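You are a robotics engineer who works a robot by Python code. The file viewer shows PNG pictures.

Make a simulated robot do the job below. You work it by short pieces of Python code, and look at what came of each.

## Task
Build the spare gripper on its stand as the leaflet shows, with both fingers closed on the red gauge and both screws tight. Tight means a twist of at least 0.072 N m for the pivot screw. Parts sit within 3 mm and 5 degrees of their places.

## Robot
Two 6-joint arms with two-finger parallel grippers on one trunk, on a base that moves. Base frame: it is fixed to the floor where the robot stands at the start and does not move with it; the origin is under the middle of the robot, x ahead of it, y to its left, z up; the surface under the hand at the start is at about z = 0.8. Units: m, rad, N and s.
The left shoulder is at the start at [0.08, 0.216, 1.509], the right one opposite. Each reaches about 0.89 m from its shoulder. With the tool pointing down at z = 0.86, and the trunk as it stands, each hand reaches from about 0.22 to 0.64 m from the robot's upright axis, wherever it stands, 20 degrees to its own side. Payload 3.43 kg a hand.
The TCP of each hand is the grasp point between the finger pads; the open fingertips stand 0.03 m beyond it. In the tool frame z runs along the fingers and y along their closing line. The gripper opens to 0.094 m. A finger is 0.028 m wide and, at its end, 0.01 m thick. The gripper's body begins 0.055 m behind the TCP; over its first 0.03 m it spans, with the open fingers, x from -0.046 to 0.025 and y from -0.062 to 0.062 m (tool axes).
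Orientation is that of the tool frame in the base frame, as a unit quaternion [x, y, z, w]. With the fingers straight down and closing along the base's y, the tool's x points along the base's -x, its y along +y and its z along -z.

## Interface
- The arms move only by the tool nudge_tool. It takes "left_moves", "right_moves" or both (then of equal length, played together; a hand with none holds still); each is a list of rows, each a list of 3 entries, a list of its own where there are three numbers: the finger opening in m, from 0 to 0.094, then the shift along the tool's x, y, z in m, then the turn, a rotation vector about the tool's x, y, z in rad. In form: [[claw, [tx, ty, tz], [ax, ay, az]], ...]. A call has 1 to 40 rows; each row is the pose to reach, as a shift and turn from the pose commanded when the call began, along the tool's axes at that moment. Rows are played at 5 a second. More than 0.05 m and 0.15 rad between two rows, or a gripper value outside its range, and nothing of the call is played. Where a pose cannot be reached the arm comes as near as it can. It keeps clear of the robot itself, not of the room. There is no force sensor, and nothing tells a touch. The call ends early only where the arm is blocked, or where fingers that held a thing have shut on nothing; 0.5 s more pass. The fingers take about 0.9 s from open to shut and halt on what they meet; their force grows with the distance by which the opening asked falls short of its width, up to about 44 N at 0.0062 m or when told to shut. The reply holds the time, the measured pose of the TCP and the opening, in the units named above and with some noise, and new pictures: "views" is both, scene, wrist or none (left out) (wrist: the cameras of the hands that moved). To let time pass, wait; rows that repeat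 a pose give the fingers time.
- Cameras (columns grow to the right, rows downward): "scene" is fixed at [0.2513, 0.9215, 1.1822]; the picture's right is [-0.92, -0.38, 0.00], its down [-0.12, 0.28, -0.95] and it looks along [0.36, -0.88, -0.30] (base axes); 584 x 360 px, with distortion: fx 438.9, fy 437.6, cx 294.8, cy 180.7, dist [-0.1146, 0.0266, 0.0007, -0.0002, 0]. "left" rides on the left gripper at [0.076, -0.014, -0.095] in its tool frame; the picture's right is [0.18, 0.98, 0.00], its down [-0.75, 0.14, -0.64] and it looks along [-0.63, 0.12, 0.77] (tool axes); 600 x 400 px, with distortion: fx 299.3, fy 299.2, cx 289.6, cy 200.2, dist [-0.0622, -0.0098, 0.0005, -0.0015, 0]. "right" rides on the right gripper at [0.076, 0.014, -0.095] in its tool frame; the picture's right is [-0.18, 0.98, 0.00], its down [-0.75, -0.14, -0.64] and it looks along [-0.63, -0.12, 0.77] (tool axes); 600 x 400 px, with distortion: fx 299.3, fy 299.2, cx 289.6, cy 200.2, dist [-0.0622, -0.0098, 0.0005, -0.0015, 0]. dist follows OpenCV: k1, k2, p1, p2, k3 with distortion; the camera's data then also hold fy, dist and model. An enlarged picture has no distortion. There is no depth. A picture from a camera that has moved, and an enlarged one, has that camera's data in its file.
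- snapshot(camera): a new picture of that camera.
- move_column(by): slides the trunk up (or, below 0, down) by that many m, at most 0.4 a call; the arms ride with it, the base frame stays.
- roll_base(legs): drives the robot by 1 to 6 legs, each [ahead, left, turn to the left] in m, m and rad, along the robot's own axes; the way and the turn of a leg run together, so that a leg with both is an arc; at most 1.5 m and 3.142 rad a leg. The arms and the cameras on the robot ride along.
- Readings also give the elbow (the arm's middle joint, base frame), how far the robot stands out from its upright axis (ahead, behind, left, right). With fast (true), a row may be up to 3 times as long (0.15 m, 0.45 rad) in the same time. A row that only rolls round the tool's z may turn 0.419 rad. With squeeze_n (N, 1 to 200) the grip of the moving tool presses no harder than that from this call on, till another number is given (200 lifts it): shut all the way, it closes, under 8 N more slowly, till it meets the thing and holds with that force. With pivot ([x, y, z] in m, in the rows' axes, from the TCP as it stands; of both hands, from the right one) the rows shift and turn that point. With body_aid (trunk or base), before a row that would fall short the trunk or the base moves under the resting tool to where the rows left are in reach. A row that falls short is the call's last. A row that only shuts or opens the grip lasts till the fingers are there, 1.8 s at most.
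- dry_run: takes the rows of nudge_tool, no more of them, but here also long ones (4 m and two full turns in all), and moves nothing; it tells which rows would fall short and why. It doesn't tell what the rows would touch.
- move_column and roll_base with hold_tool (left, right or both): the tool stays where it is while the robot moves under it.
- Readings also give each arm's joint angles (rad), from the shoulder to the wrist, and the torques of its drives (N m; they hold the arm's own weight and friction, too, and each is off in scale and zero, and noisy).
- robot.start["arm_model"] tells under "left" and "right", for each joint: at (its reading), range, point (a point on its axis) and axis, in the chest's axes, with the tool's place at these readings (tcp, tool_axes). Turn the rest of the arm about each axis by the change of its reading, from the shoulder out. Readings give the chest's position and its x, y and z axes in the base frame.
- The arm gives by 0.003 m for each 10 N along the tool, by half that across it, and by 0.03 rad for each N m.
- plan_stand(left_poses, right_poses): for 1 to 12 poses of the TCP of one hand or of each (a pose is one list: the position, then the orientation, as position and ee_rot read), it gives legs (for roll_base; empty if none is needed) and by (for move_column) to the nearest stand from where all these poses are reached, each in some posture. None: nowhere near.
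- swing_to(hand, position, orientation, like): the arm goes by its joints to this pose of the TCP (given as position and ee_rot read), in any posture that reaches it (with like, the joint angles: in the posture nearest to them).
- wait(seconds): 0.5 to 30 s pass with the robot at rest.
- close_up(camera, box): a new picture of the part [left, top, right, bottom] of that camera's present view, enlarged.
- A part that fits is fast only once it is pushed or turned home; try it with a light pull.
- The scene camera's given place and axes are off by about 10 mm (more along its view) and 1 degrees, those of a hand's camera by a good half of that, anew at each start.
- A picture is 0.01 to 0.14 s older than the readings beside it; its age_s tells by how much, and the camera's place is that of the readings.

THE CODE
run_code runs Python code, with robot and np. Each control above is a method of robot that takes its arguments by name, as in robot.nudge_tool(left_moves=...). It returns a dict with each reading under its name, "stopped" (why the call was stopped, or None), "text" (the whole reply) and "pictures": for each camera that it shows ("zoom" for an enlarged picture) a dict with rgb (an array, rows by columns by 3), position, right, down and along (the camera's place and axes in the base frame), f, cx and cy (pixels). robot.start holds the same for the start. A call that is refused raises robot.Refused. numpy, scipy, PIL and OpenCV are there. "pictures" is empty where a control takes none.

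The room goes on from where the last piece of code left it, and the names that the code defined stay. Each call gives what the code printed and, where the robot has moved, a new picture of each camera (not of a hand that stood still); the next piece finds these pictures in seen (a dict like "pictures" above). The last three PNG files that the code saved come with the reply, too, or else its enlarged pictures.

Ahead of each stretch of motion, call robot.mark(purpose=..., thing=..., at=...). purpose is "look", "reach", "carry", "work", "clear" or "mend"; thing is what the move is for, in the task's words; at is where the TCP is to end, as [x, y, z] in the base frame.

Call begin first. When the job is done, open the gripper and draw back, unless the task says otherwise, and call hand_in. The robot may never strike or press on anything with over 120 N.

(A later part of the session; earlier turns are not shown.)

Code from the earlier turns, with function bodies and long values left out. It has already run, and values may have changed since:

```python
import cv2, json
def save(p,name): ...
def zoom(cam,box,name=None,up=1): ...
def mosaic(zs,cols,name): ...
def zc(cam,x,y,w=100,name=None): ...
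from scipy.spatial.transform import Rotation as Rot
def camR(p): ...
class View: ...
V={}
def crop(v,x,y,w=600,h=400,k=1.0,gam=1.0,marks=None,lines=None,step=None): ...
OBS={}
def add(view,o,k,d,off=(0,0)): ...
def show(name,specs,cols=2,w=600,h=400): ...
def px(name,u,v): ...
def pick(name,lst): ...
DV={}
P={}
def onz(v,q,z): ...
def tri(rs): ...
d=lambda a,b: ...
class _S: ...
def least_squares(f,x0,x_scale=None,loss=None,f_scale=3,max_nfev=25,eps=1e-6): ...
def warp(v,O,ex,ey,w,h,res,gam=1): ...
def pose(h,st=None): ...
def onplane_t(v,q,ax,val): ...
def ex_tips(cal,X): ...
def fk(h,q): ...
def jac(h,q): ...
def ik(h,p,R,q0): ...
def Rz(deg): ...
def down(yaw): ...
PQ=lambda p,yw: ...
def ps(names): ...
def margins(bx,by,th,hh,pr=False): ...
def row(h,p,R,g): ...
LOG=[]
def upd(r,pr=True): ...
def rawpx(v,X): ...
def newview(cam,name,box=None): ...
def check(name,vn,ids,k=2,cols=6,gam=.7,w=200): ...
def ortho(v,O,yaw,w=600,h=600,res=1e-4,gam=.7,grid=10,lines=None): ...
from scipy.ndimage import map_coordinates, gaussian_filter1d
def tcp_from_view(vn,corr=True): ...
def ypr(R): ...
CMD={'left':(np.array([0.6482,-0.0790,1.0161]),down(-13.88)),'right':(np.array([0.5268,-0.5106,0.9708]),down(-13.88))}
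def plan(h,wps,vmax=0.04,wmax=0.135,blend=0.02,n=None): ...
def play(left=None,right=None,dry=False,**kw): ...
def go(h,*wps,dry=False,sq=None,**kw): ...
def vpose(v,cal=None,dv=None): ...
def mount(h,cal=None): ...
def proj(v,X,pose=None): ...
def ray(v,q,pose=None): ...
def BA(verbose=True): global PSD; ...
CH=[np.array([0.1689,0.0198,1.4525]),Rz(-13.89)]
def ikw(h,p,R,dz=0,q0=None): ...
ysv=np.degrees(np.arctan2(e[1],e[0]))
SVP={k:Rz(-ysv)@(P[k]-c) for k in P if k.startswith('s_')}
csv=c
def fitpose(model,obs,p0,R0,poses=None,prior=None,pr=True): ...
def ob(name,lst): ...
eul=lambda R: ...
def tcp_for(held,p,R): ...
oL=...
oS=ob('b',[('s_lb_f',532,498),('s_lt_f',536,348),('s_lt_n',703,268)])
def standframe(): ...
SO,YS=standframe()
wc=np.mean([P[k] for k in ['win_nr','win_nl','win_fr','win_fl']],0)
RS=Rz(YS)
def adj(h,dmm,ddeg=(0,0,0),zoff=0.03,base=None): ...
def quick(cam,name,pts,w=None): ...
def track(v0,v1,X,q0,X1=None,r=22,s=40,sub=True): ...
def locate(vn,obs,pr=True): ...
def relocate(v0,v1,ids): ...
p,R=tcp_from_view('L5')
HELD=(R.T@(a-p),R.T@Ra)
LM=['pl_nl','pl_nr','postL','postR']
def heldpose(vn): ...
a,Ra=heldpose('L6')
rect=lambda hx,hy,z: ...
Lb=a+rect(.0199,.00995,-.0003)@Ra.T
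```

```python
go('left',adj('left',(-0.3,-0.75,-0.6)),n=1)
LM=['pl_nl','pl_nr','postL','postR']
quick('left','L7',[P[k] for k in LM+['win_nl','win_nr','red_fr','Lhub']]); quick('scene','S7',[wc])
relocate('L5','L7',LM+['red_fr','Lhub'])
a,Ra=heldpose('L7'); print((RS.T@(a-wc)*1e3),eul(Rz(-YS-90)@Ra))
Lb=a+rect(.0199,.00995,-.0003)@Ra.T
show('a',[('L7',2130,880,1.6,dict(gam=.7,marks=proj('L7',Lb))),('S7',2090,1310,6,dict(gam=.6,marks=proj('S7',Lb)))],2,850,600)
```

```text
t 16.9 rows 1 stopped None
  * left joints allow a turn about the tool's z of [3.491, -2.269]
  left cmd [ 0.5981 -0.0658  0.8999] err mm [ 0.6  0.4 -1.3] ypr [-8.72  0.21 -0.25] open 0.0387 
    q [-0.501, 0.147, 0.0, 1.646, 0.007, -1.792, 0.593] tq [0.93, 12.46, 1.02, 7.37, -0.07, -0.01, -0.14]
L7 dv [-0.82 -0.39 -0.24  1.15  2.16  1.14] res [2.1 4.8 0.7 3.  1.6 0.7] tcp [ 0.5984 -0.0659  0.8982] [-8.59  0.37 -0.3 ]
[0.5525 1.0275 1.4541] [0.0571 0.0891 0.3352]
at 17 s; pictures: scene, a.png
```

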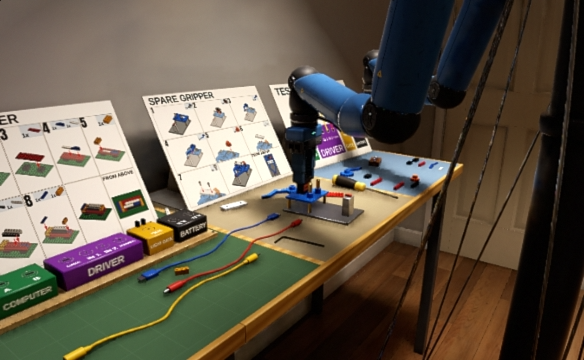

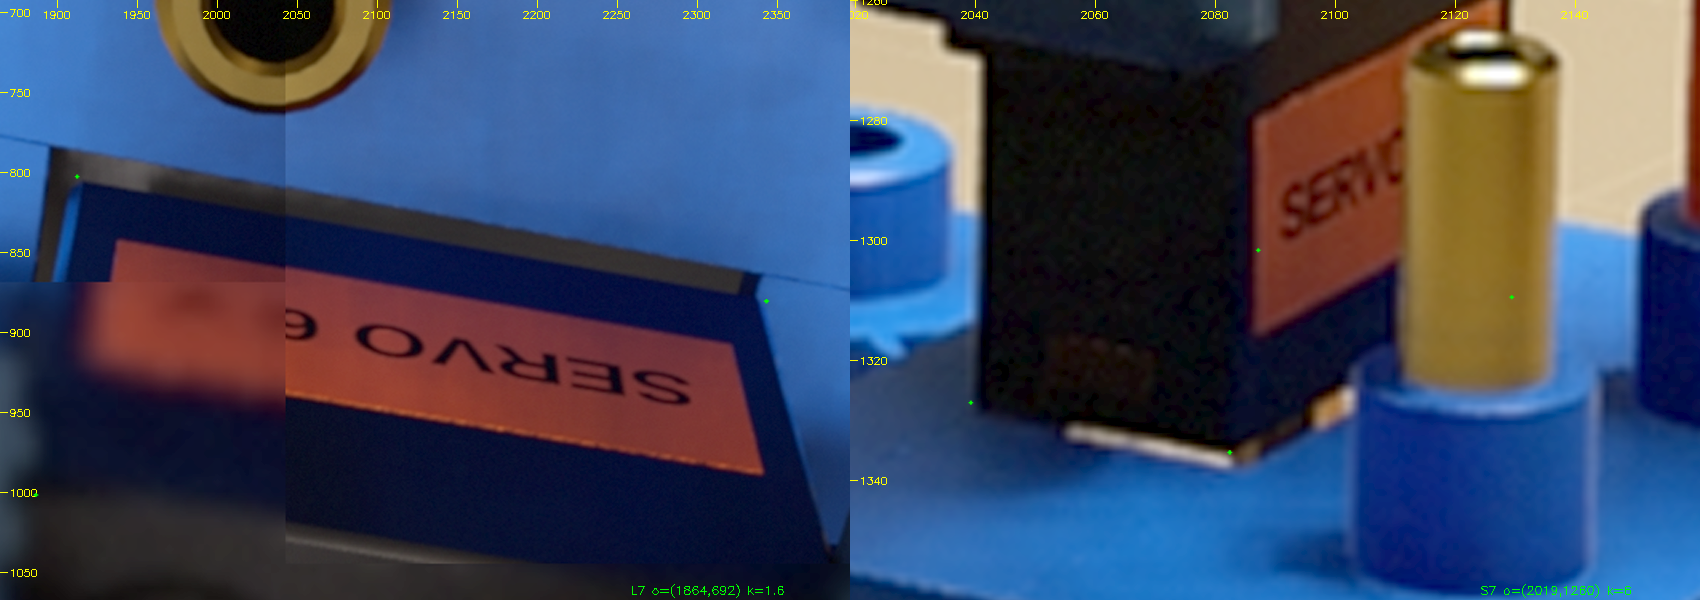

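```python
def wait(t=0.5):
    r=robot.wait(seconds=t); upd(r,False); LOG[-1]['cmd']=dict(CMD); return r
def seg(a,b,n=10,m=0.06):
    a=np.array(a,float);b=np.array(b,float); t=np.linspace(m,1-m,n)[:,None]; return a+(b-a)*t,np.tile((b-a)/np.linalg.norm(b-a),(n,1))
def circ(c,r,n=24,a0=0,a1=360):
    a=np.radians(np.linspace(a0,a1,n,endpoint=(a1-a0)<360)); return np.array(c)+r*np.c_[np.cos(a),np.sin(a),0*a],np.c_[-np.sin(a),np.cos(a),0*a]
def cat(*E): return np.vstack([e[0] for e in E]),np.vstack([e[1] for e in E])
def find_edges(vn,X,Tn,s=6,pose=None,thr=0.12):
    v=V[vn]; q=proj(v,X,pose); t=proj(v,X+Tn*1e-4,pose)-q; t/=np.linalg.norm(t,axis=1)[:,None]; n=np.c_[-t[:,1],t[:,0]]
    o=np.arange(-s-3,s+3.01,0.5); G=q[:,None,None]+o[None,:,None,None]*n[:,None,None]+np.arange(-2,3)[None,None,:,None]*t[:,None,None]
    I=cv2.remap(v.img,G[...,0].reshape(len(q),-1).astype(np.float32),G[...,1].reshape(len(q),-1).astype(np.float32),cv2.INTER_LINEAR).reshape(len(q),len(o),5,3).astype(float).mean(2)
    g=np.linalg.norm(gaussian_filter1d(I,1.6,axis=1,order=1),axis=2); g/=np.sqrt(I.mean((1,2))+8)[:,None]
    gi=g[:,6:-6]*np.exp(-0.5*(o[6:-6]/(1.2*s))**2); j=gi.argmax(1)+6; k=np.arange(len(q))
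    for _ in range(2): j=np.clip(j+(g[k,j+1]>g[k,j])-(g[k,j-1]>g[k,j]).astype(int),2,len(o)-3)
    den=g[k,j-1]-2*g[k,j]+g[k,j+1]; off=o[j]+0.5*np.clip(0.5*(g[k,j-1]-g[k,j+1])/np.where(den<0,den,-1),-1,1)
    ins=np.array([any(a<x<c and b<y<d_ for a,b,c,d_ in v.tiles) for x,y in q])
    return q+off[:,None]*n,n,(g[k,j]>thr)&ins
def edgefit(fun,x0,sig,ss=(14,6,3),pr=True,label=''):
    """fun(x)-> list of (view,pose,X,T)"""
    x=np.array(x0,float); sig=np.asarray(sig,float)
    for s in ss:
        M=[find_edges(vn,X,Tn,s,po) for vn,po,X,Tn in fun(x)]
        def f(y):
            return np.concatenate([(((proj(vn,X,po)-q)*n).sum(1)/0.6)[ok] for (vn,po,X,Tn),(q,n,ok) in zip(fun(y),M)]+[(y-x0)/sig])
        for it in range(12):
            r=f(x); J=np.array([(f(x+np.eye(len(x))[i]*1e-6)-r)/1e-6 for i in range(len(x))]).T
            w=1/np.sqrt(1+(r/max(1.2,s*1.5*0.7**it))**2); w[-len(x):]=1
            x=x-np.linalg.lstsq(J*w[:,None],r*w,rcond=None)[0]
    r=f(x)[:-len(x)]*.6; Jw=J*w[:,None]; sd=np.sqrt(np.diag(np.linalg.inv(Jw.T@Jw)))
    if pr: print(label,'edges',len(r),'med %.2f'%np.median(abs(r)),'in %.2f'%(abs(r)<1.2).mean(),'x',(x*1e3).round(2),'sd',(sd*1e3).round(2))
    return x,M
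SW=lambda E:(SO+E[0]@RS.T,E[1]@RS.T)
mm=lambda *a:np.array(a,float)*1e-3
def stand_edges(rt=4.0,rs=8.0,zs=10.5,zp=35.28,win=True):
    E=[seg(mm(-15.83,-48.1,0),mm(-15.83,44,0),30),seg(mm(-15.83,-48.1,0),mm(35,-48.1,0),16),seg(mm(-15.83,44,0),mm(45,44,0),16)]
    if win: E.append(seg(mm(21.75,-29.6,0),mm(21.75,11.35,0),14))
    for y in (20,-20): E+=[circ(mm(0,y,zp),rt*1e-3,24),circ(mm(0,y,zs),rs*1e-3,14,110,250)]
    return cat(*E)
r=wait(0.5); print(r['time'],r['left_joint angles'],(pose('left')[0]-CMD['left'][0])*1e3)
newview('left','L8',(215,10,420,150)); quick('scene','S8',[wc])
x,M=edgefit(lambda x:[('L5',vpose('L5',None,x[:6]),*SW(stand_edges(*(x[6:]*1e3))))],np.r_[DV['L5'],4e-3,8e-3,10.5e-3,35.28e-3],[.002]*3+[.0015]*3+[.001,.001,.001,.0002],ss=(5,3))
SP=x[6:]*1e3; SE=stand_edges(*SP)
def loc_e(vn,E=None,ss=(16,7,3),x0=None):
    E=SW(E or SE)
    x,M=edgefit(lambda x:[(vn,vpose(vn,None,x),*E)],np.zeros(6) if x0 is None else x0,[.002]*3+[.0015]*3,ss=ss,label=vn); DV[vn]=x
    p,R=tcp_from_view(vn); print('  tcp',p,ypr(R).round(2),'- cmd',((p-V[vn].cmd[0])*1e3).round(2)); return E
for vn in ('L5','L6','L7','L8'):
    E=loc_e(vn); a,Ra=heldpose(vn); print('  held',(RS.T@(a-wc)*1e3),eul(Rz(-YS-90)@Ra))
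Lb=a+rect(.0199,.00995,-.0003)@Ra.T
show('a',[('L8',2130,880,1.6,dict(gam=.7,marks=proj('L8',Lb))),('S8',2090,1310,6,dict(gam=.6,marks=proj('S8',Lb)))],2,850,600)
show('b',[('L8',2300,650,1,dict(gam=.7,marks=proj('L8',E[0])))],1,1250,900)
```

```text
17.4 [-0.501, 0.147, 0.0, 1.646, 0.007, -1.792, 0.593] [ 0.6033  0.2551 -1.3296]
 edges 151 med 0.27 in 0.91 x [-0.31  1.1  -0.47 -0.02 -3.98  0.76  4.22  7.77 12.47 35.33] sd [0.1  0.05 0.06 0.32 0.65 0.24 0.01 0.02 0.08 0.07]
L5 edges 151 med 0.27 in 0.91 x [-0.32  1.11 -0.47 -0.08 -4.01  0.72] sd [0.05 0.05 0.03 0.3  0.33 0.24]
  tcp [ 0.5957 -0.0685  0.9035] [-9.14 -0.43 -0.09] - cmd [-1.46 -1.88 -1.44]
  held [-0.8563 -1.74    6.7489] [-0.4879 -0.1229 -0.4715]
L6 edges 101 med 1.20 in 0.50 x [ 0.28  0.06 -0.3  -1.31  4.9   0.22] sd [0.08 0.07 0.04 0.44 0.53 0.33]
  tcp [ 0.5993 -0.0658  0.8979] [-8.65  0.54 -0.46] - cmd [ 0.74 -0.75 -2.65]
  held [1.2353 1.1197 1.1457] [-0.0017  0.2585  0.4985]
L7 edges 102 med 1.28 in 0.49 x [ 0.56  0.11 -0.54 -1.34  4.73  0.19] sd [0.08 0.07 0.04 0.45 0.52 0.33]
  tcp [ 0.5995 -0.0658  0.8977] [-8.65  0.5  -0.46] - cmd [ 1.4   0.   -2.24]
  held [1.5132 1.2243 0.9605] [0.0034 0.2529 0.4588]
L8 edges 124 med 0.53 in 0.58 x [ 0.33 -0.74 -0.75  3.16  3.82  1.31] sd [0.07 0.07 0.04 0.42 0.49 0.29]
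  tcp [ 0.5994 -0.0662  0.8977] [-8.58  0.48 -0.2 ] - cmd [ 1.27 -0.45 -2.26]
  held [1.4645 1.029  0.9322] [ 0.0625 -0.0057  0.4426]
at 17 s; pictures: scene, a.png, b.png
```

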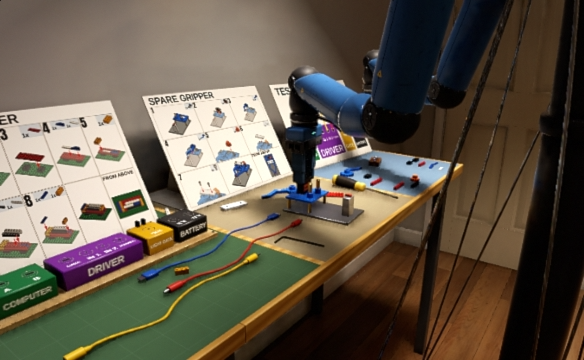

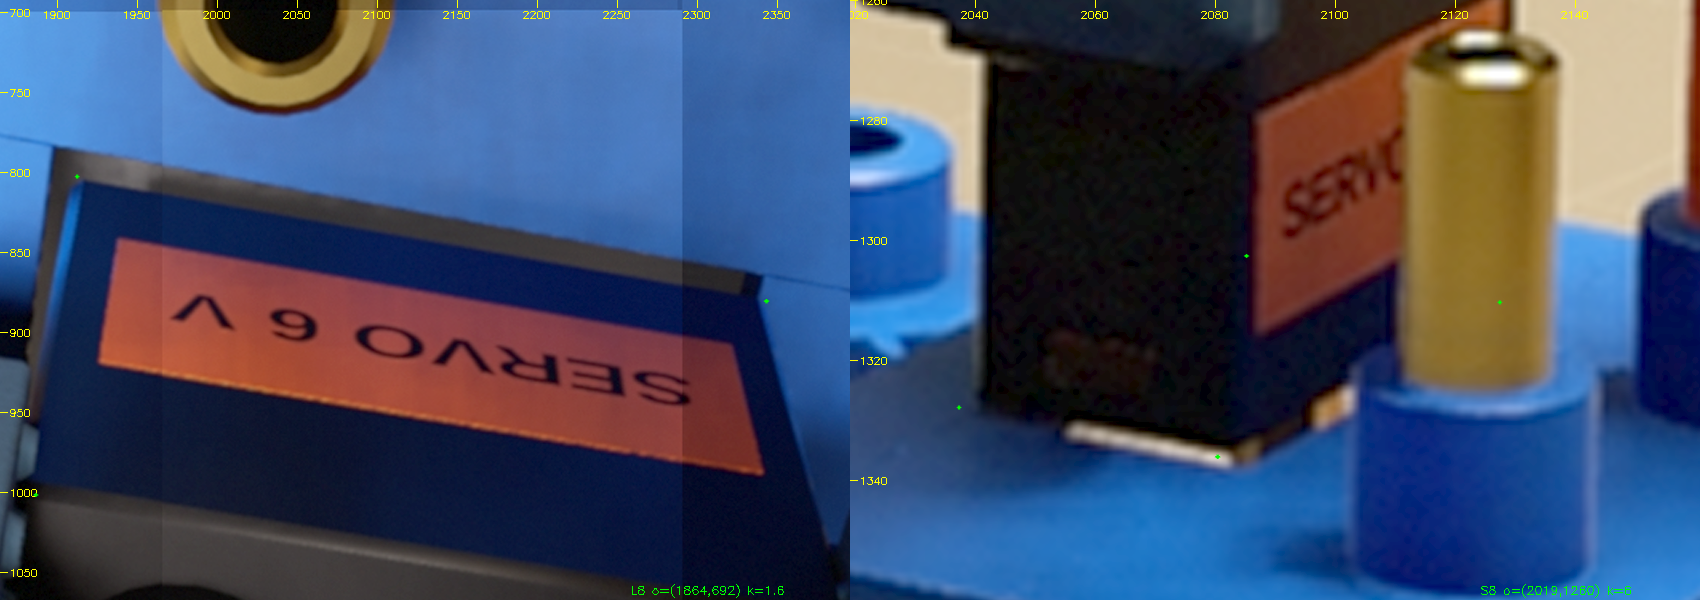

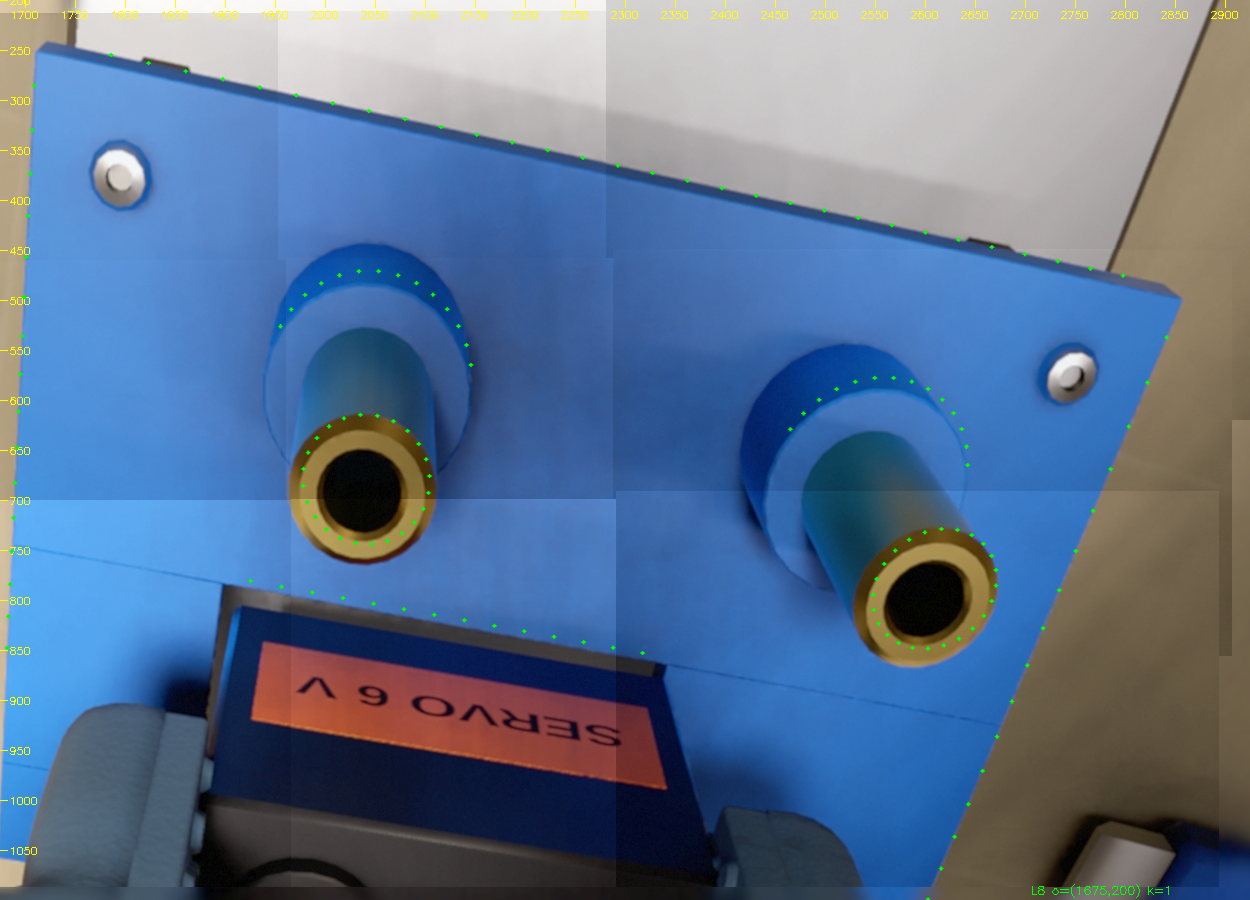

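```python
def loc2(v0,vn,ids=('postL','postR'),E=None):
    relocate(v0,vn,list(ids)); x0=DV[vn].copy(); E=SW(E or SE)
    x,M=edgefit(lambda x:[(vn,vpose(vn,None,x),*E)],x0,[.002]*3+[.0015]*3,ss=(4,2),label=vn); DV[vn]=x
    p,R=tcp_from_view(vn); print('  tcp',p,ypr(R).round(2),'- cmd',((p-V[vn].cmd[0])*1e3).round(2)); return E
for vn in ('L6','L7','L8'):
    E=loc2('L5',vn); a,Ra=heldpose(vn); print('  held',(RS.T@(a-wc)*1e3),eul(Rz(-YS-90)@Ra))
def jlog(h,n=0):
    for L in LOG[n:]:
        if 'cmd' not in L: continue
        ch=np.array([0.1692,0.0198,1.5080-L['trunk travel left (down, up)'][1]])
        q,e,m=ik(h,CH[1].T@(L['cmd'][h][0]-ch),CH[1].T@L['cmd'][h][1],L[h+'_joint angles'])
        print(L['time'],q.round(3),((L[h+'_joint angles']-q)*1e3).round(1),L[h+'_joint torques'],L['chest position'])
jlog('left')
```

```text
L6 dv [-1.36 -0.1  -0.42  0.35  0.05 -1.1 ] res [0.3 0.3] tcp [ 0.5981 -0.0659  0.8981] [-8.73  0.28 -0.33]
L6 edges 126 med 0.24 in 0.92 x [-1.83 -0.08 -0.76  0.06 -3.75  0.  ] sd [0.05 0.05 0.04 0.32 0.33 0.25]
  tcp [ 0.598  -0.0658  0.8981] [-8.66  0.06 -0.31] - cmd [-0.53 -0.77 -2.44]
  held [0.4804 1.0643 1.3497] [-0.0155  0.1032  0.021 ]
L7 dv [-1.01 -0.02 -0.7   0.36  0.03 -1.13] res [0.3 0.3] tcp [ 0.5984 -0.0658  0.8979] [-8.72  0.25 -0.32]
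L7 edges 126 med 0.26 in 0.92 x [-1.53  0.05 -0.98 -0.36 -3.93 -0.31] sd [0.05 0.05 0.04 0.32 0.33 0.25]
  tcp [ 0.5982 -0.0658  0.8979] [-8.67  0.02 -0.33] - cmd [ 0.15 -0.   -2.01]
  held [0.7799 1.1635 1.1791] [-0.0263  0.1202 -0.023 ]
L8 dv [-1.09 -0.07 -0.69  0.17  0.06 -0.57] res [0.2 0.2] tcp [ 0.5983 -0.066   0.898 ] [-8.69  0.24 -0.34]
L8 edges 151 med 0.21 in 0.91 x [-1.55 -0.01 -1.03 -0.34 -3.52  0.37] sd [0.05 0.04 0.03 0.28 0.31 0.23]
  tcp [ 0.5982 -0.0659  0.8979] [-8.64  0.03 -0.34] - cmd [ 0.09 -0.12 -1.99]
  held [0.7235 1.0304 1.202 ] [ 0.0077  0.127  -0.0045]
7.2 [ 0.8    0.416  0.     1.155 -0.    -1.572 -2.323] [-1.5 -4.4  0.  -0.1  5.2  4.7 -3.6] [0.94, 16.19, 0.95, 7.58, -0.15, 0.14, -0.09] [0.1692, 0.0196, 1.452]
8.7 [ 0.891  0.667  0.     0.788 -0.    -1.455 -2.264] [ 1.3 -9.   0.  14.8  3.2 -1.7 -0.6] [1.2, 20.43, 1.09, 7.05, -0.15, 0.11, -0.1] [0.1695, 0.02, 1.452]
11.3 [ 0.889  0.707  0.     0.634 -0.    -1.342 -2.264] [ -0.8 -14.4   0.   28.7   0.2 -11.1   1.9] [0.92, 19.24, 0.66, 5.13, -0.07, 0.18, -0.1] [0.1704, 0.0199, 1.4236]
15.8 [-0.505  0.148  0.     1.663  0.    -1.811  0.592] [-10.3  -2.8   0.   -0.3  -2.1   8.4   5.2] [1.2, 12.19, 0.63, 7.21, 0.02, 0.13, -0.2] [0.1708, 0.0201, 1.4235]
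16.7 [-0.499  0.148  0.     1.649  0.002 -1.8    0.593] [-2.5 -0.8  0.  -3.4  5.   8.4 -0.1] [1.78, 12.46, 0.82, 6.72, -0.08, 0.17, -0.14] [0.1705, 0.0196, 1.4242]
16.9 [-0.5    0.148  0.     1.647  0.002 -1.798  0.595] [-0.6 -1.1  0.  -1.2  5.   6.5 -2. ] [0.93, 12.46, 1.02, 7.37, -0.07, -0.01, -0.14] [0.1703, 0.0197, 1.4242]
17.4 [-0.5    0.148  0.     1.647  0.002 -1.798  0.595] [-0.6 -1.1  0.  -1.2  5.   6.5 -2. ] [1.22, 12.36, 0.89, 7.73, -0.02, 0.02, -0.19] [0.1704, 0.0197, 1.4242]
at 17 s; pictures: none, as the robot has not moved
```

```python
go('left',adj('left',(-0.55,-0.75,0.2)),n=3)
newview('left','L9',(215,10,420,150)); quick('scene','S9',[wc])
E=loc2('L5','L9'); a,Ra=heldpose('L9'); print('  held',(RS.T@(a-wc)*1e3),eul(Rz(-YS-90)@Ra))
jlog('left',-2)
Lb=a+rect(.0199,.00995,-.0003)@Ra.T
show('a',[('L9',2130,880,1.6,dict(gam=.7,marks=proj('L9',Lb))),('S9',2090,1310,6,dict(gam=.6,marks=proj('S9',Lb)))],2,850,600)
```

```text
t 18.1 rows 3 stopped None
  * left joints allow a turn about the tool's z of [3.491, -2.269]
  left cmd [ 0.5974 -0.0664  0.9001] err mm [-0.9  0.7 -1.1] ypr [-8.72  0.21 -0.25] open 0.0387 
    q [-0.504, 0.145, 0.0, 1.648, 0.007, -1.794, 0.597] tq [1.51, 12.14, 0.55, 6.84, 0.0, 0.04, -0.22]
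L9 dv [ 0.53  0.72  0.47  0.3  -0.09 -0.73] res [0.2 0.2] tcp [ 0.5974 -0.0665  0.8986] [-8.67  0.19 -0.31]
L9 edges 151 med 0.23 in 0.91 x [ 0.18  0.85  0.19 -0.56 -2.85 -0.1 ] sd [0.05 0.04 0.03 0.28 0.32 0.23]
  tcp [ 0.5973 -0.0664  0.8986] [-8.64  0.03 -0.34] - cmd [-0.11 -0.01 -1.56]
  held [-0.0385  0.3624  1.8324] [ 0.0088  0.1276 -0.0106]
17.4 [-0.5    0.148  0.     1.647  0.002 -1.798  0.595] [-0.6 -1.1  0.  -1.2  5.   6.5 -2. ] [1.22, 12.36, 0.89, 7.73, -0.02, 0.02, -0.19] [0.1704, 0.0197, 1.4242]
18.1 [-0.503  0.148  0.     1.648  0.002 -1.799  0.597] [-1.3 -3.   0.   0.1  4.9  5.1 -0.3] [1.51, 12.14, 0.55, 6.84, 0.0, 0.04, -0.22] [0.1703, 0.0197, 1.4242]
at 18 s; pictures: scene, a.png
```

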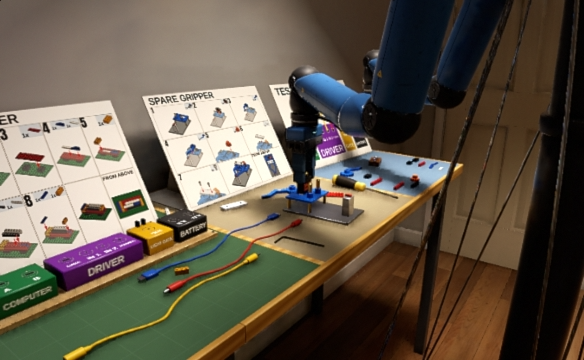

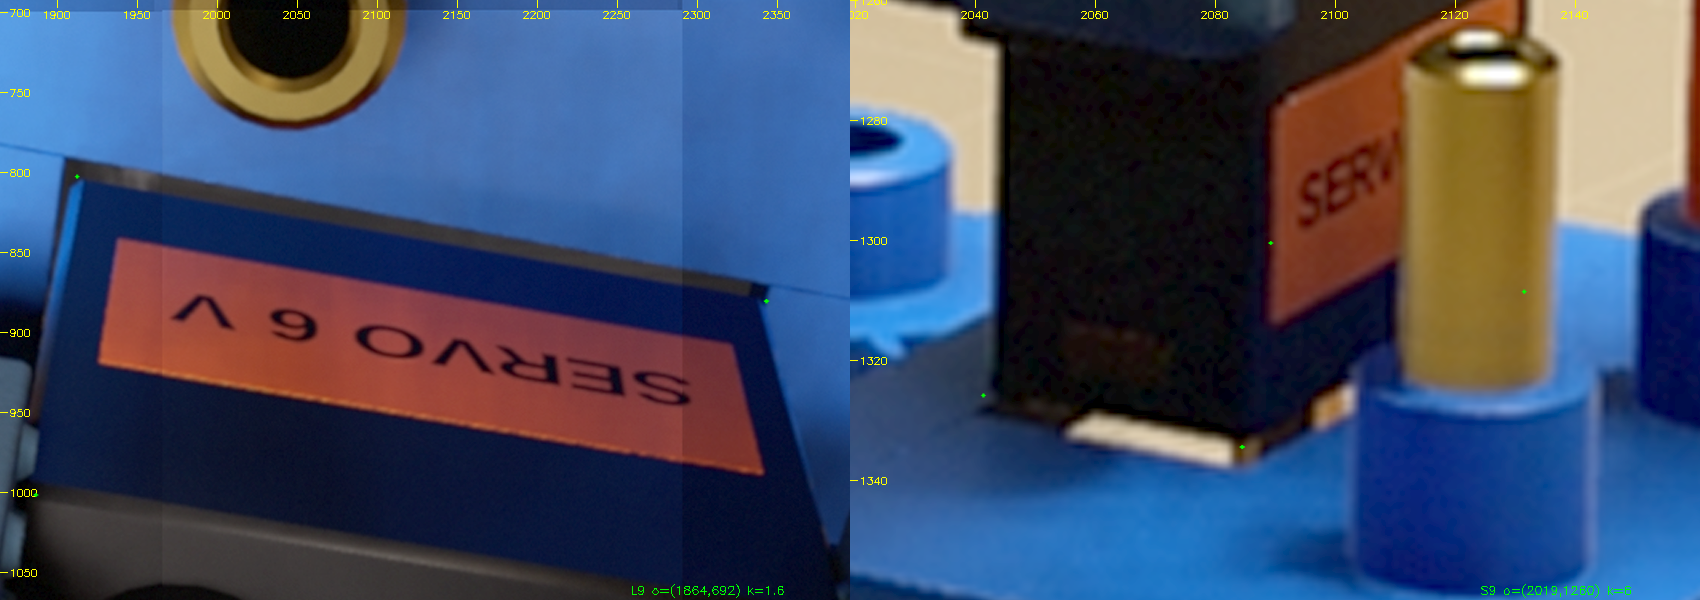

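```python
for k,u,v in [('s_lb_f',1270,325),('s_lt_f',1276,103)]: print(k,proj('S9',a+Ra@SVP[k]),px('a',u,v)[1])
print(proj('S9',P['win_fl']),px('a',975,411)[1],proj('S9',P['win_nl']),px('a',1243,467)[1])
print(proj('S9',P['win_fl']+RS@[1e-3,0,0])-proj('S9',P['win_fl']),proj('S9',P['win_fl']+RS@[0,1e-3,0])-proj('S9',P['win_fl']))
```

```text
s_lb_f [2088.5173 1315.3008] [2089.1667 1314.1667]
s_lt_f [2089.3908 1278.348 ] [2090.1667 1277.1667]
[2039.9829 1329.2779] [2040.  1328.5] [2084.9128 1338.2481] [2084.6667 1337.8333]
[-2.1455 -0.4284] [-1.2427  0.6559]
at 18 s; pictures: none, as the robot has not moved
```

```python
def force(h,ref,cur=None):
    cur=cur or LOG[-1]; J=jac(h,cur[h+'_joint angles']); dt=np.array(cur[h+'_joint torques'])-np.mean([r[h+'_joint torques'] for r in ref],0)
    W=1/np.array([.4,.4,1e3,.4,.08,.08,.08]); F=np.linalg.lstsq((J[:3].T)*W[:,None],-dt*W,rcond=None)[0]
    return (RS.T@CH[1]@F).round(1)
REF=LOG[-4:]
go('left',adj('left',(0.1,-0.25,-7)),n=5)
print('F',force('left',REF))
newview('left','L10',(215,10,420,150)); quick('scene','S10',[wc])
E=loc2('L9' if ('L9','postL') in OBS else 'L5','L10'); a,Ra=heldpose('L10'); print('  held',(RS.T@(a-wc)*1e3),eul(Rz(-YS-90)@Ra))
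show('a',[('L10',2130,880,1.6,dict(gam=.7)),('S10',2090,1310,6,dict(gam=.6))],2,850,600)
```

```text
t 19.7 rows 5 stopped None
  * left joints allow a turn about the tool's z of [3.491, -2.269]
  left cmd [ 0.5975 -0.0667  0.8931] err mm [-1.1 -0.   0.1] ypr [-8.72  0.22 -0.13] open 0.0387 
    q [-0.508, 0.145, 0.0, 1.625, 0.003, -1.772, 0.599] tq [0.36, 12.37, 0.9, 6.73, 0.29, 0.19, -0.14]
F [0.4 1.9 1.2]
L10 dv [ 1.03 -0.07 -0.28  0.52 -0.14 -1.55] res [0.4 0.4] tcp [ 0.5976 -0.0672  0.8912] [-8.63  0.26 -0.14]
L10 edges 150 med 0.26 in 0.91 x [ 0.39  0.1  -0.49 -1.3  -4.57 -1.8 ] sd [0.04 0.04 0.03 0.27 0.31 0.22]
  tcp [ 0.5973 -0.0673  0.8914] [-8.64 -0.01 -0.2 ] - cmd [-0.17 -0.6  -1.76]
  held [ 0.1407 -0.3395 -5.3684] [ 0.0049 -0.0064 -0.0488]
at 20 s; pictures: scene, left, a.png
```

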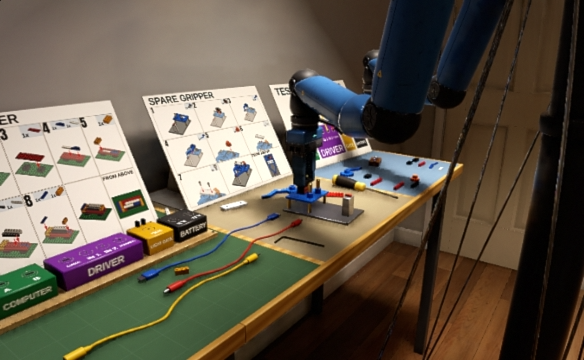

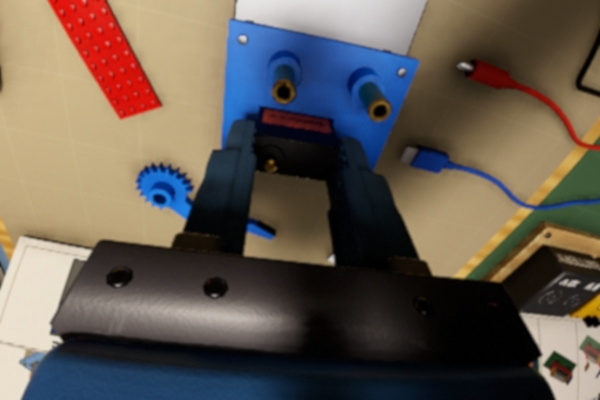

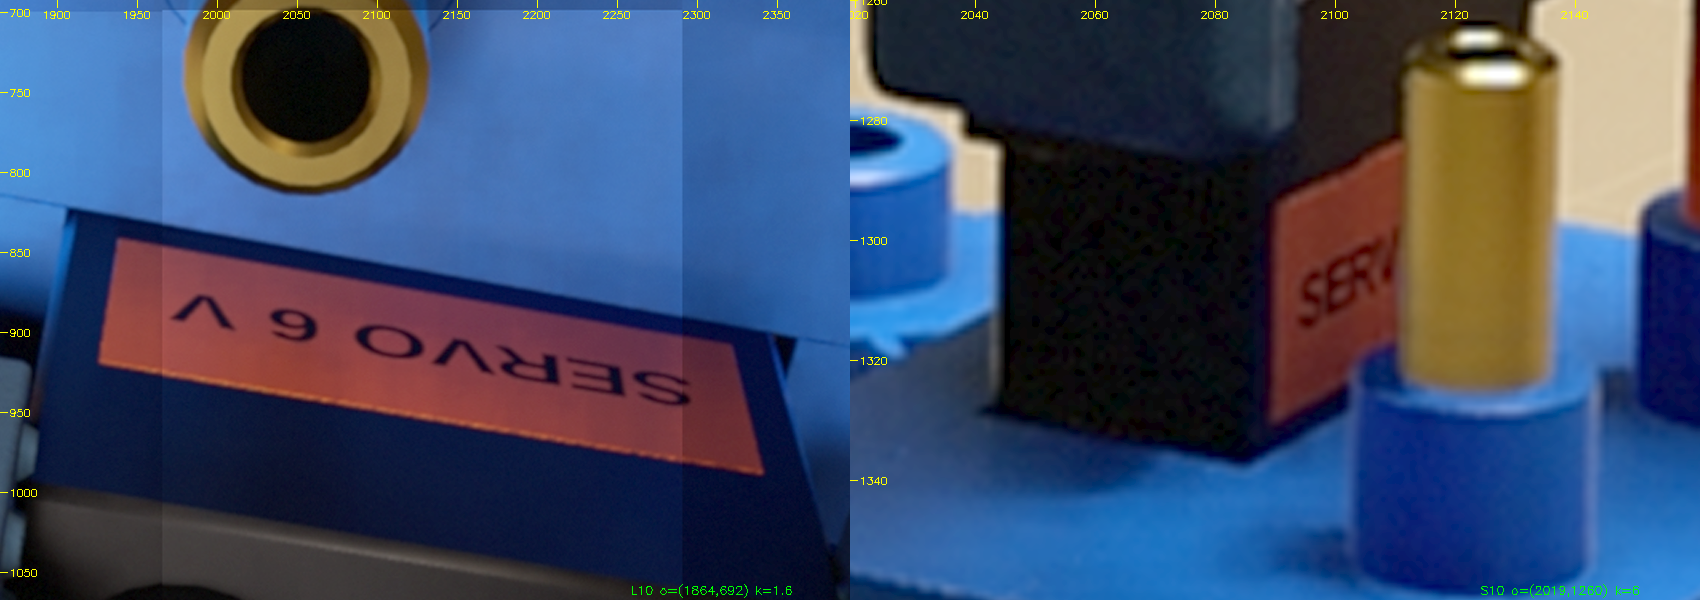

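```python
REF=LOG[-4:]
go('left',adj('left',(0.0,0.3,-25)),n=7)
print('F',force('left',REF))
newview('left','L11',(215,10,440,170)); quick('scene','S11',[wc])
E=loc2('L5','L11'); a,Ra=heldpose('L11'); print('  held',(RS.T@(a-wc)*1e3),eul(Rz(-YS-90)@Ra))
show('a',[('L11',2130,1030,1.4,dict(gam=.7)),('S11',2090,1360,4,dict(gam=.6))],2,850,700)
```

```text
t 21.4 rows 7 stopped None
  * left joints allow a turn about the tool's z of [3.491, -2.269]
  left cmd [ 0.5975 -0.0664  0.8681] err mm [ 1.2 -1.   3.8] ypr [-8.72  0.1  -0.24] open 0.0387 
    q [-0.504, 0.143, 0.0, 1.56, 0.007, -1.703, 0.595] tq [1.15, 10.23, 0.77, 4.72, 0.12, 0.43, -0.14]
F [-1.4  1.3  8.1]
lost postL 0.69
lost postR 0.66
Traceback (most recent call last):
  File "code33", line 28, in locate
    s=least_squares(f,np.zeros(6)); DV[vn]=s.x
  File "code10", line 6, in least_squares
    r=f(x); J=np.empty((len(r),len(x)))
  File "code33", line 27, in <lambda>
    f=lambda x:np.r_[((proj(vn,X,vpose(vn,None,x))-Q)/0.6).ravel(),x[:3]/0.002,x[3:]/0.0015]
                       ~~~~^^^^^^^^^^^^^^^^^^^^^^^
  File "code25", line 14, in proj
    C,R,s=pose or vpose(v); q=(np.asarray(X,float)-C)@R
                               ~~~~~~~~~~~~~~~~~~~^~
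ValueError: operands could not be broadcast together with shapes (0,) (3,)
at 21 s; pictures: scene, left, 401_zoom.png, 402_zoom.png, 404_zoom.png
```

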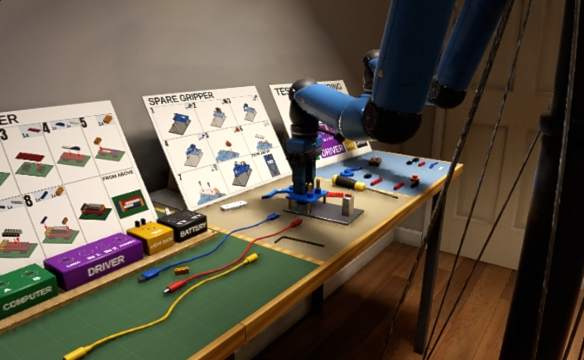

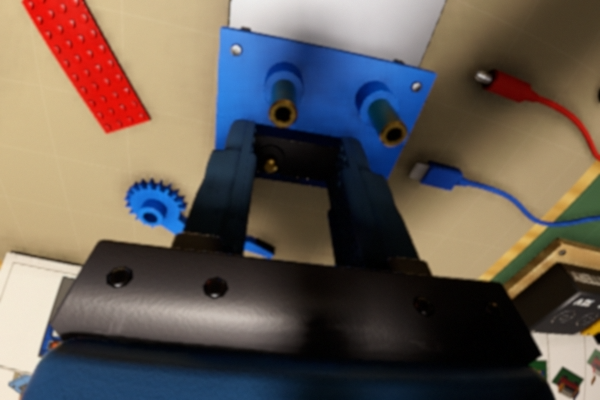

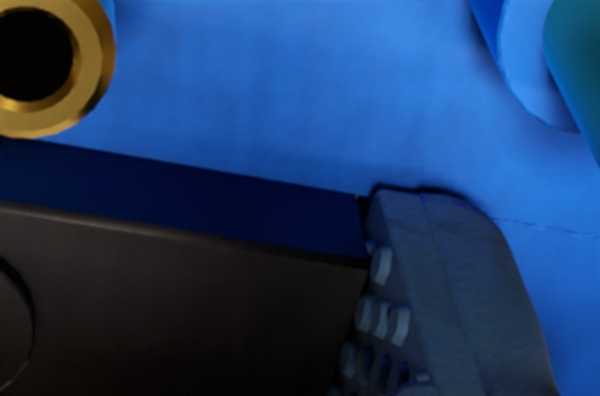

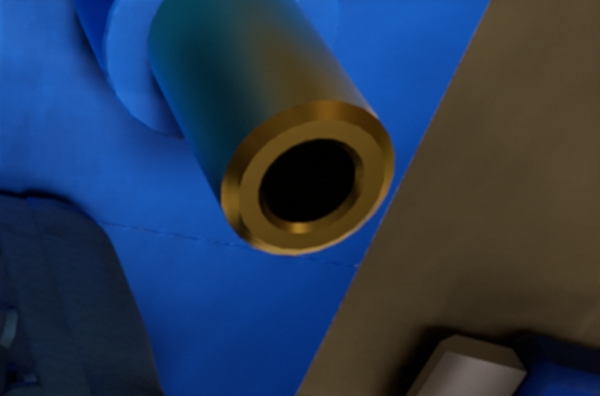

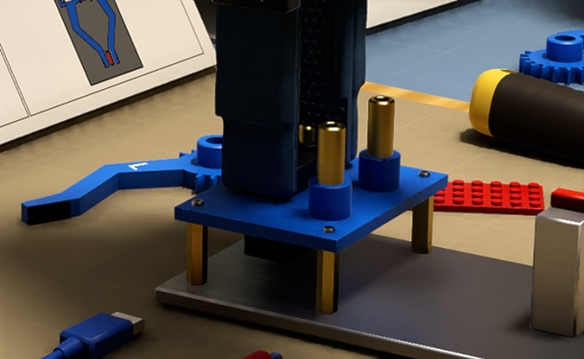

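```python
def otrack(v0,v1,X,X1=None,rad=0.0042,srch=0.004,res=8e-5,R0=np.eye(3),R1=np.eye(3)):
    X1=X if X1 is None else X1
    r=int(rad/res); s=int(srch/res)
    g=lambda v,X,R,n:cv2.GaussianBlur(np.sqrt(warp(v,X,R[:,0],R[:,1],2*n,2*n,res).astype(np.float32)+4),(0,0),1)
    t=g(v0,X,R0,r); yy,xx=np.mgrid[-r:r,-r:r]; mask=np.repeat((xx**2+yy**2<=r*r).astype(np.float32)[...,None],3,2)
    m=np.nan_to_num(cv2.matchTemplate(g(v1,X1,R1,r+s),t,cv2.TM_CCOEFF_NORMED,mask=mask),nan=0,posinf=0,neginf=0); _,mx,_,(x,y)=cv2.minMaxLoc(m)
    return proj(v1,X1+R1@np.array([x-s,y-s,0])*res),mx
def relocate(v0,v1,ids):
    o=[]; DV[v1]=np.zeros(6)
    for k in ids:
        q,m=otrack(v0,v1,P[k])
        if m>0.7: o.append((k,q))
        else: print('lost',k,round(m,2))
    if o: locate(v1,o,False)
SE2=stand_edges(*SP,win=False)
E=loc2('L5','L11',E=SE2); a,Ra=heldpose('L11'); print('  held',(RS.T@(a-wc)*1e3),eul(Rz(-YS-90)@Ra))
show('a',[('L11',2130,1030,1.4,dict(gam=.6,marks=[proj('L11',a+Ra@SVP['s_shaft'])])),('S11',2080,1360,6,dict(gam=.45,marks=proj('S11',a+rect(.0199,.00995,-.0003)@Ra.T)))],2,850,800)
```

```text
L11 edges 135 med 0.27 in 0.89 x [-0.04  0.25  0.68 -1.6  -3.42 -0.79] sd [0.04 0.03 0.02 0.25 0.34 0.21]
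  tcp [ 0.5975 -0.0672  0.8705] [-8.68 -0.05 -0.37] - cmd [-0.01 -0.78  2.33]
  held [  0.3631  -0.3695 -26.2836] [-0.036   0.16   -0.0895]
at 21 s; pictures: a.png
```

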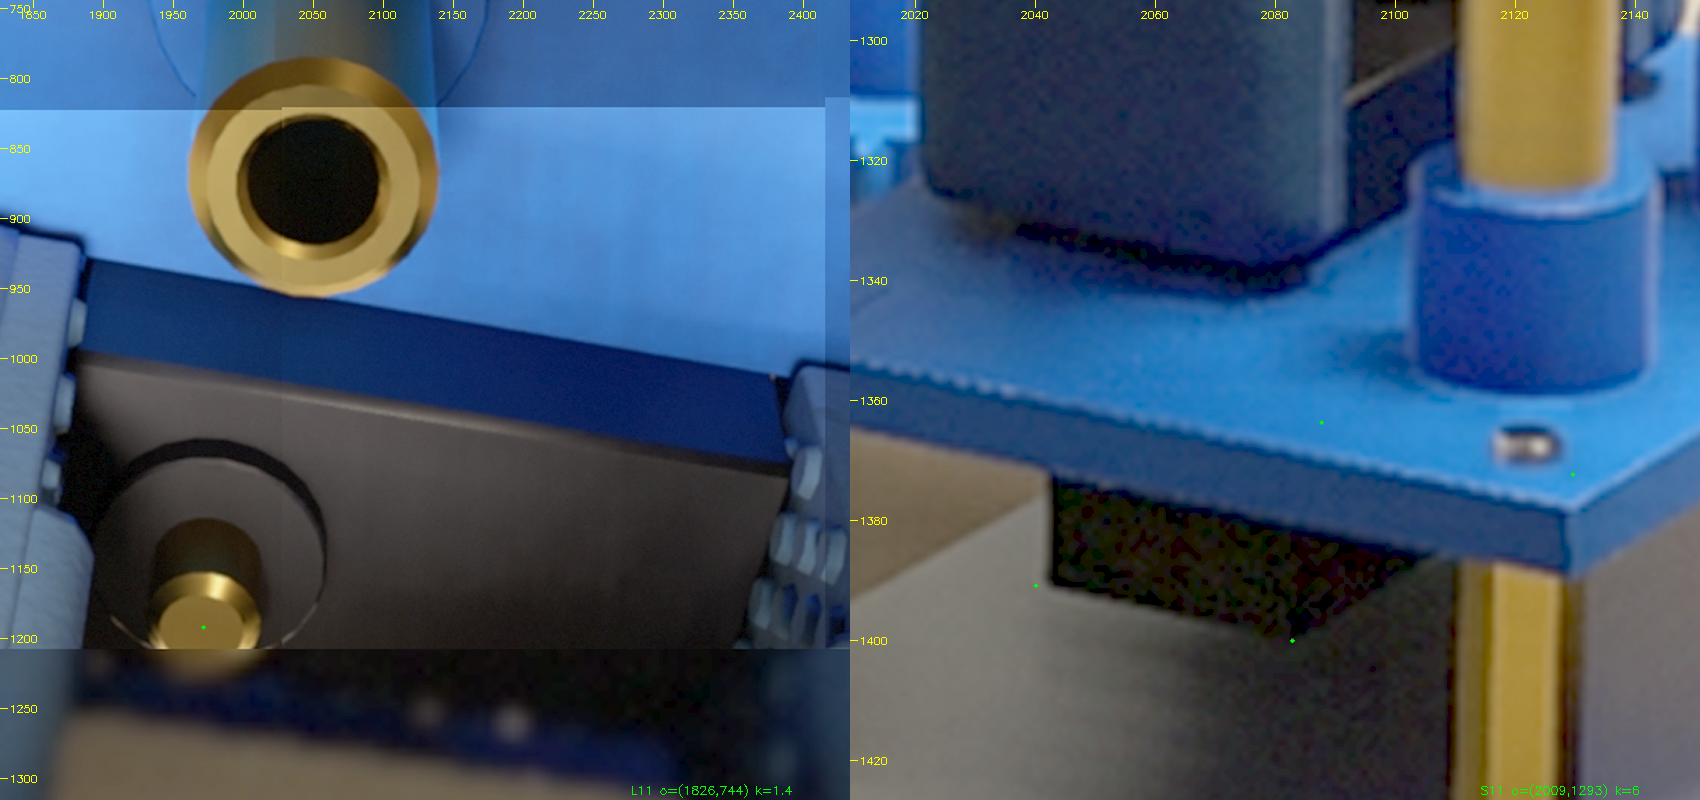

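```python
robot.mark(purpose='work',thing='servo',at=[0.5975,-0.067,0.872])
go('left',adj('left',(-0.1,0.1,5.6)),n=3)
print('F',force('left',REF))
newview('left','L12',(215,10,440,170)); quick('scene','S12',[wc])
E=loc2('L5','L12',E=SE2); a,Ra=heldpose('L12'); print('  held',(RS.T@(a-wc)*1e3),eul(Rz(-YS-90)@Ra))
show('a',[('L12',2130,1030,1.4,dict(gam=.6,marks=[proj('L12',a+Ra@SVP['s_shaft'])])),('S12',2080,1360,6,dict(gam=.45,marks=proj('S12',a+rect(.0199,.00995,-.0003)@Ra.T)))],2,850,800)
Lf=[proj('S2',csv+rect(.0268,.009,z)@Rz(ysv).T) for z in (.0263,.0287)]
show('b',[('S2',470,2090,4,dict(gam=.5,lines=Lf))],1,1100,600)
```

```text
t 22.6 rows 3 stopped None
  * left joints allow a turn about the tool's z of [3.491, -2.269]
  left cmd [ 0.5975 -0.0663  0.8737] err mm [-0.6 -0.3 -1.6] ypr [-8.72  0.11 -0.12] open 0.0387 
    q [-0.506, 0.143, 0.0, 1.567, 0.005, -1.71, 0.597] tq [1.24, 13.26, 0.55, 7.55, 0.21, 0.07, -0.15]
F [ 0.3  0.5 -1.8]
L12 edges 134 med 0.35 in 0.89 x [-0.99  0.71 -0.96 -2.94 -5.39 -0.33] sd [0.04 0.03 0.02 0.25 0.34 0.21]
  tcp [ 0.5975 -0.0672  0.8714] [-8.69 -0.   -0.3 ] - cmd [ 0.07 -0.92 -2.36]
  held [  0.3122  -0.3175 -25.3699] [-0.0444  0.0876 -0.042 ]
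at 23 s; pictures: scene, a.png, b.png
```

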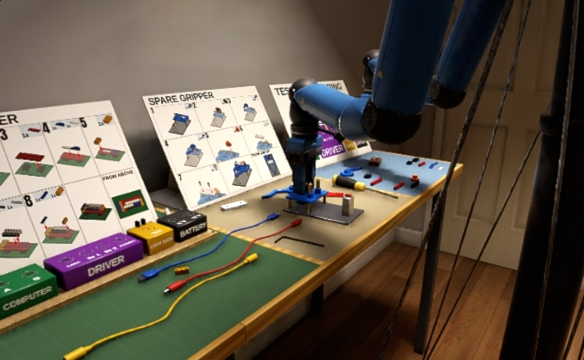

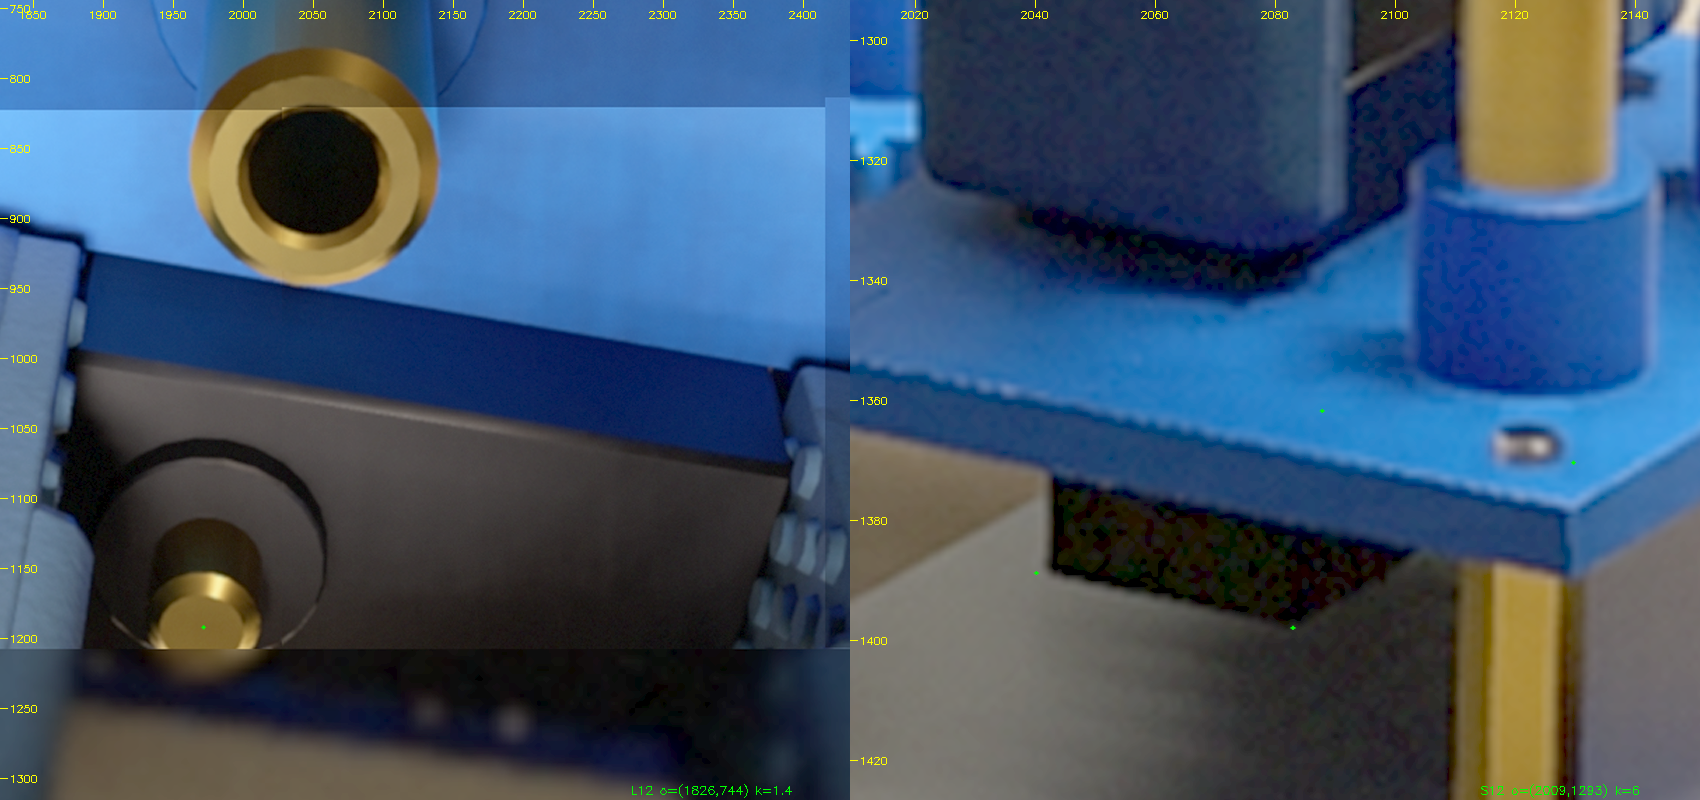

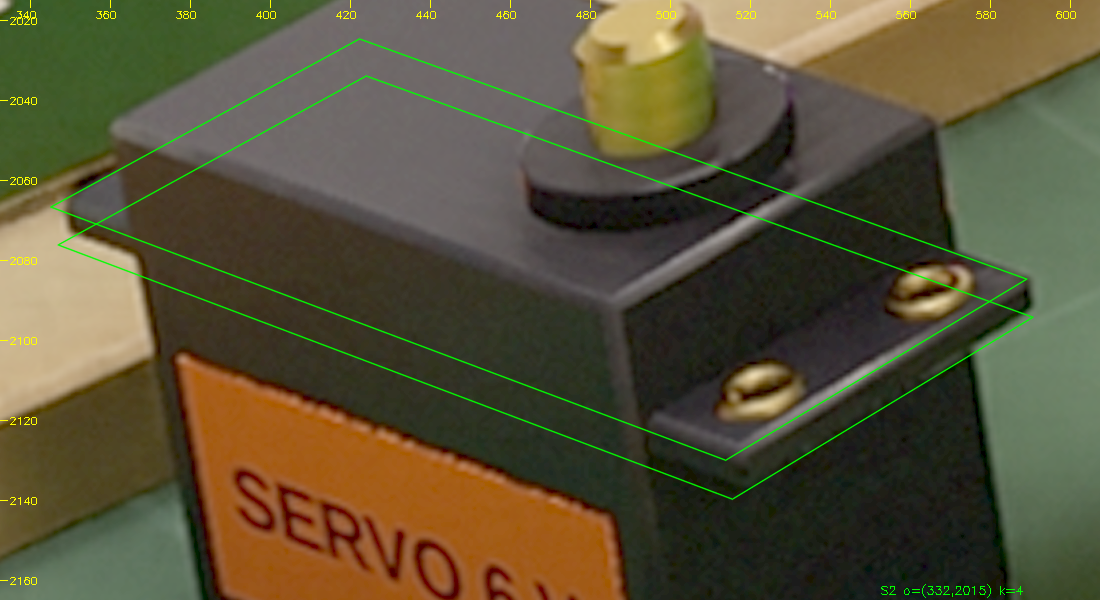

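```python
robot.mark(purpose='work',thing='servo',at=[0.5972,-0.0668,0.8705])
go('left',adj('left',(-0.3,0.45,-9.5)),n=4)
print('F',force('left',REF))
newview('left','L13',(215,10,440,170))
E=loc2('L5','L13',E=SE2); a,Ra=heldpose('L13'); print('  held',(RS.T@(a-wc)*1e3),eul(Rz(-YS-90)@Ra))
m1=proj('L13',a+Ra@SVP['s_shaft'])
go('left',adj('left',(0,0,9.7)),n=4)
print('F',force('left',REF))
newview('left','L14',(215,10,440,170)); quick('scene','S14',[wc])
E=loc2('L5','L14',E=SE2); a,Ra=heldpose('L14'); print('  held',(RS.T@(a-wc)*1e3),eul(Rz(-YS-90)@Ra))
show('a',[('L13',2130,1030,1,dict(gam=.6,marks=[m1])),('L14',2130,1030,1,dict(gam=.6,marks=[proj('L14',a+Ra@SVP['s_shaft'])])),('S14',2080,1360,5,dict(gam=.45,marks=proj('S14',a+rect(.0199,.00995,-.0003)@Ra.T)))],3,600,600)
```

```text
t 23.6 rows 4 stopped None
  * left joints allow a turn about the tool's z of [3.491, -2.269]
  left cmd [ 0.5972 -0.0658  0.8642] err mm [ 0.9 -2.7  6.5] ypr [-8.72  0.11 -0.12] open 0.0387 
    q [-0.503, 0.145, 0.0, 1.557, 0.005, -1.7, 0.595] tq [1.12, 5.72, 0.71, 0.81, 0.33, 0.68, -0.16]
F [-1.9  2.8 20.9]
L13 edges 136 med 0.32 in 0.90 x [-0.29  0.46 -0.28 -2.82 -3.76  0.48] sd [0.04 0.03 0.02 0.25 0.34 0.21]
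  tcp [ 0.5975 -0.0671  0.8704] [-8.65 -0.24 -0.4 ] - cmd [ 0.24 -1.33  6.21]
  held [  0.4949  -0.3548 -26.3045] [-0.0044  0.192  -0.2754]
t 24.7 rows 4 stopped None
  * left joints allow a turn about the tool's z of [3.491, -2.269]
  left cmd [ 0.5972 -0.0658  0.8739] err mm [ 0.5 -1.2 -1.9] ypr [-8.72  0.22 -0.13] open 0.0387 
    q [-0.503, 0.14, 0.0, 1.573, 0.007, -1.712, 0.593] tq [1.87, 11.35, 0.82, 7.1, -0.17, -0.06, -0.13]
F [-0.1 -1.4  0.9]
L14 edges 133 med 0.29 in 0.90 x [-0.7   1.13 -0.28 -2.45 -2.49  0.38] sd [0.04 0.03 0.02 0.25 0.33 0.21]
  tcp [ 0.5979 -0.0663  0.8719] [-8.69  0.01 -0.42] - cmd [ 0.63 -0.48 -2.02]
  held [  0.4894   0.5208 -24.83  ] [-0.0383  0.2124 -0.0339]
at 25 s; pictures: scene, a.png
```

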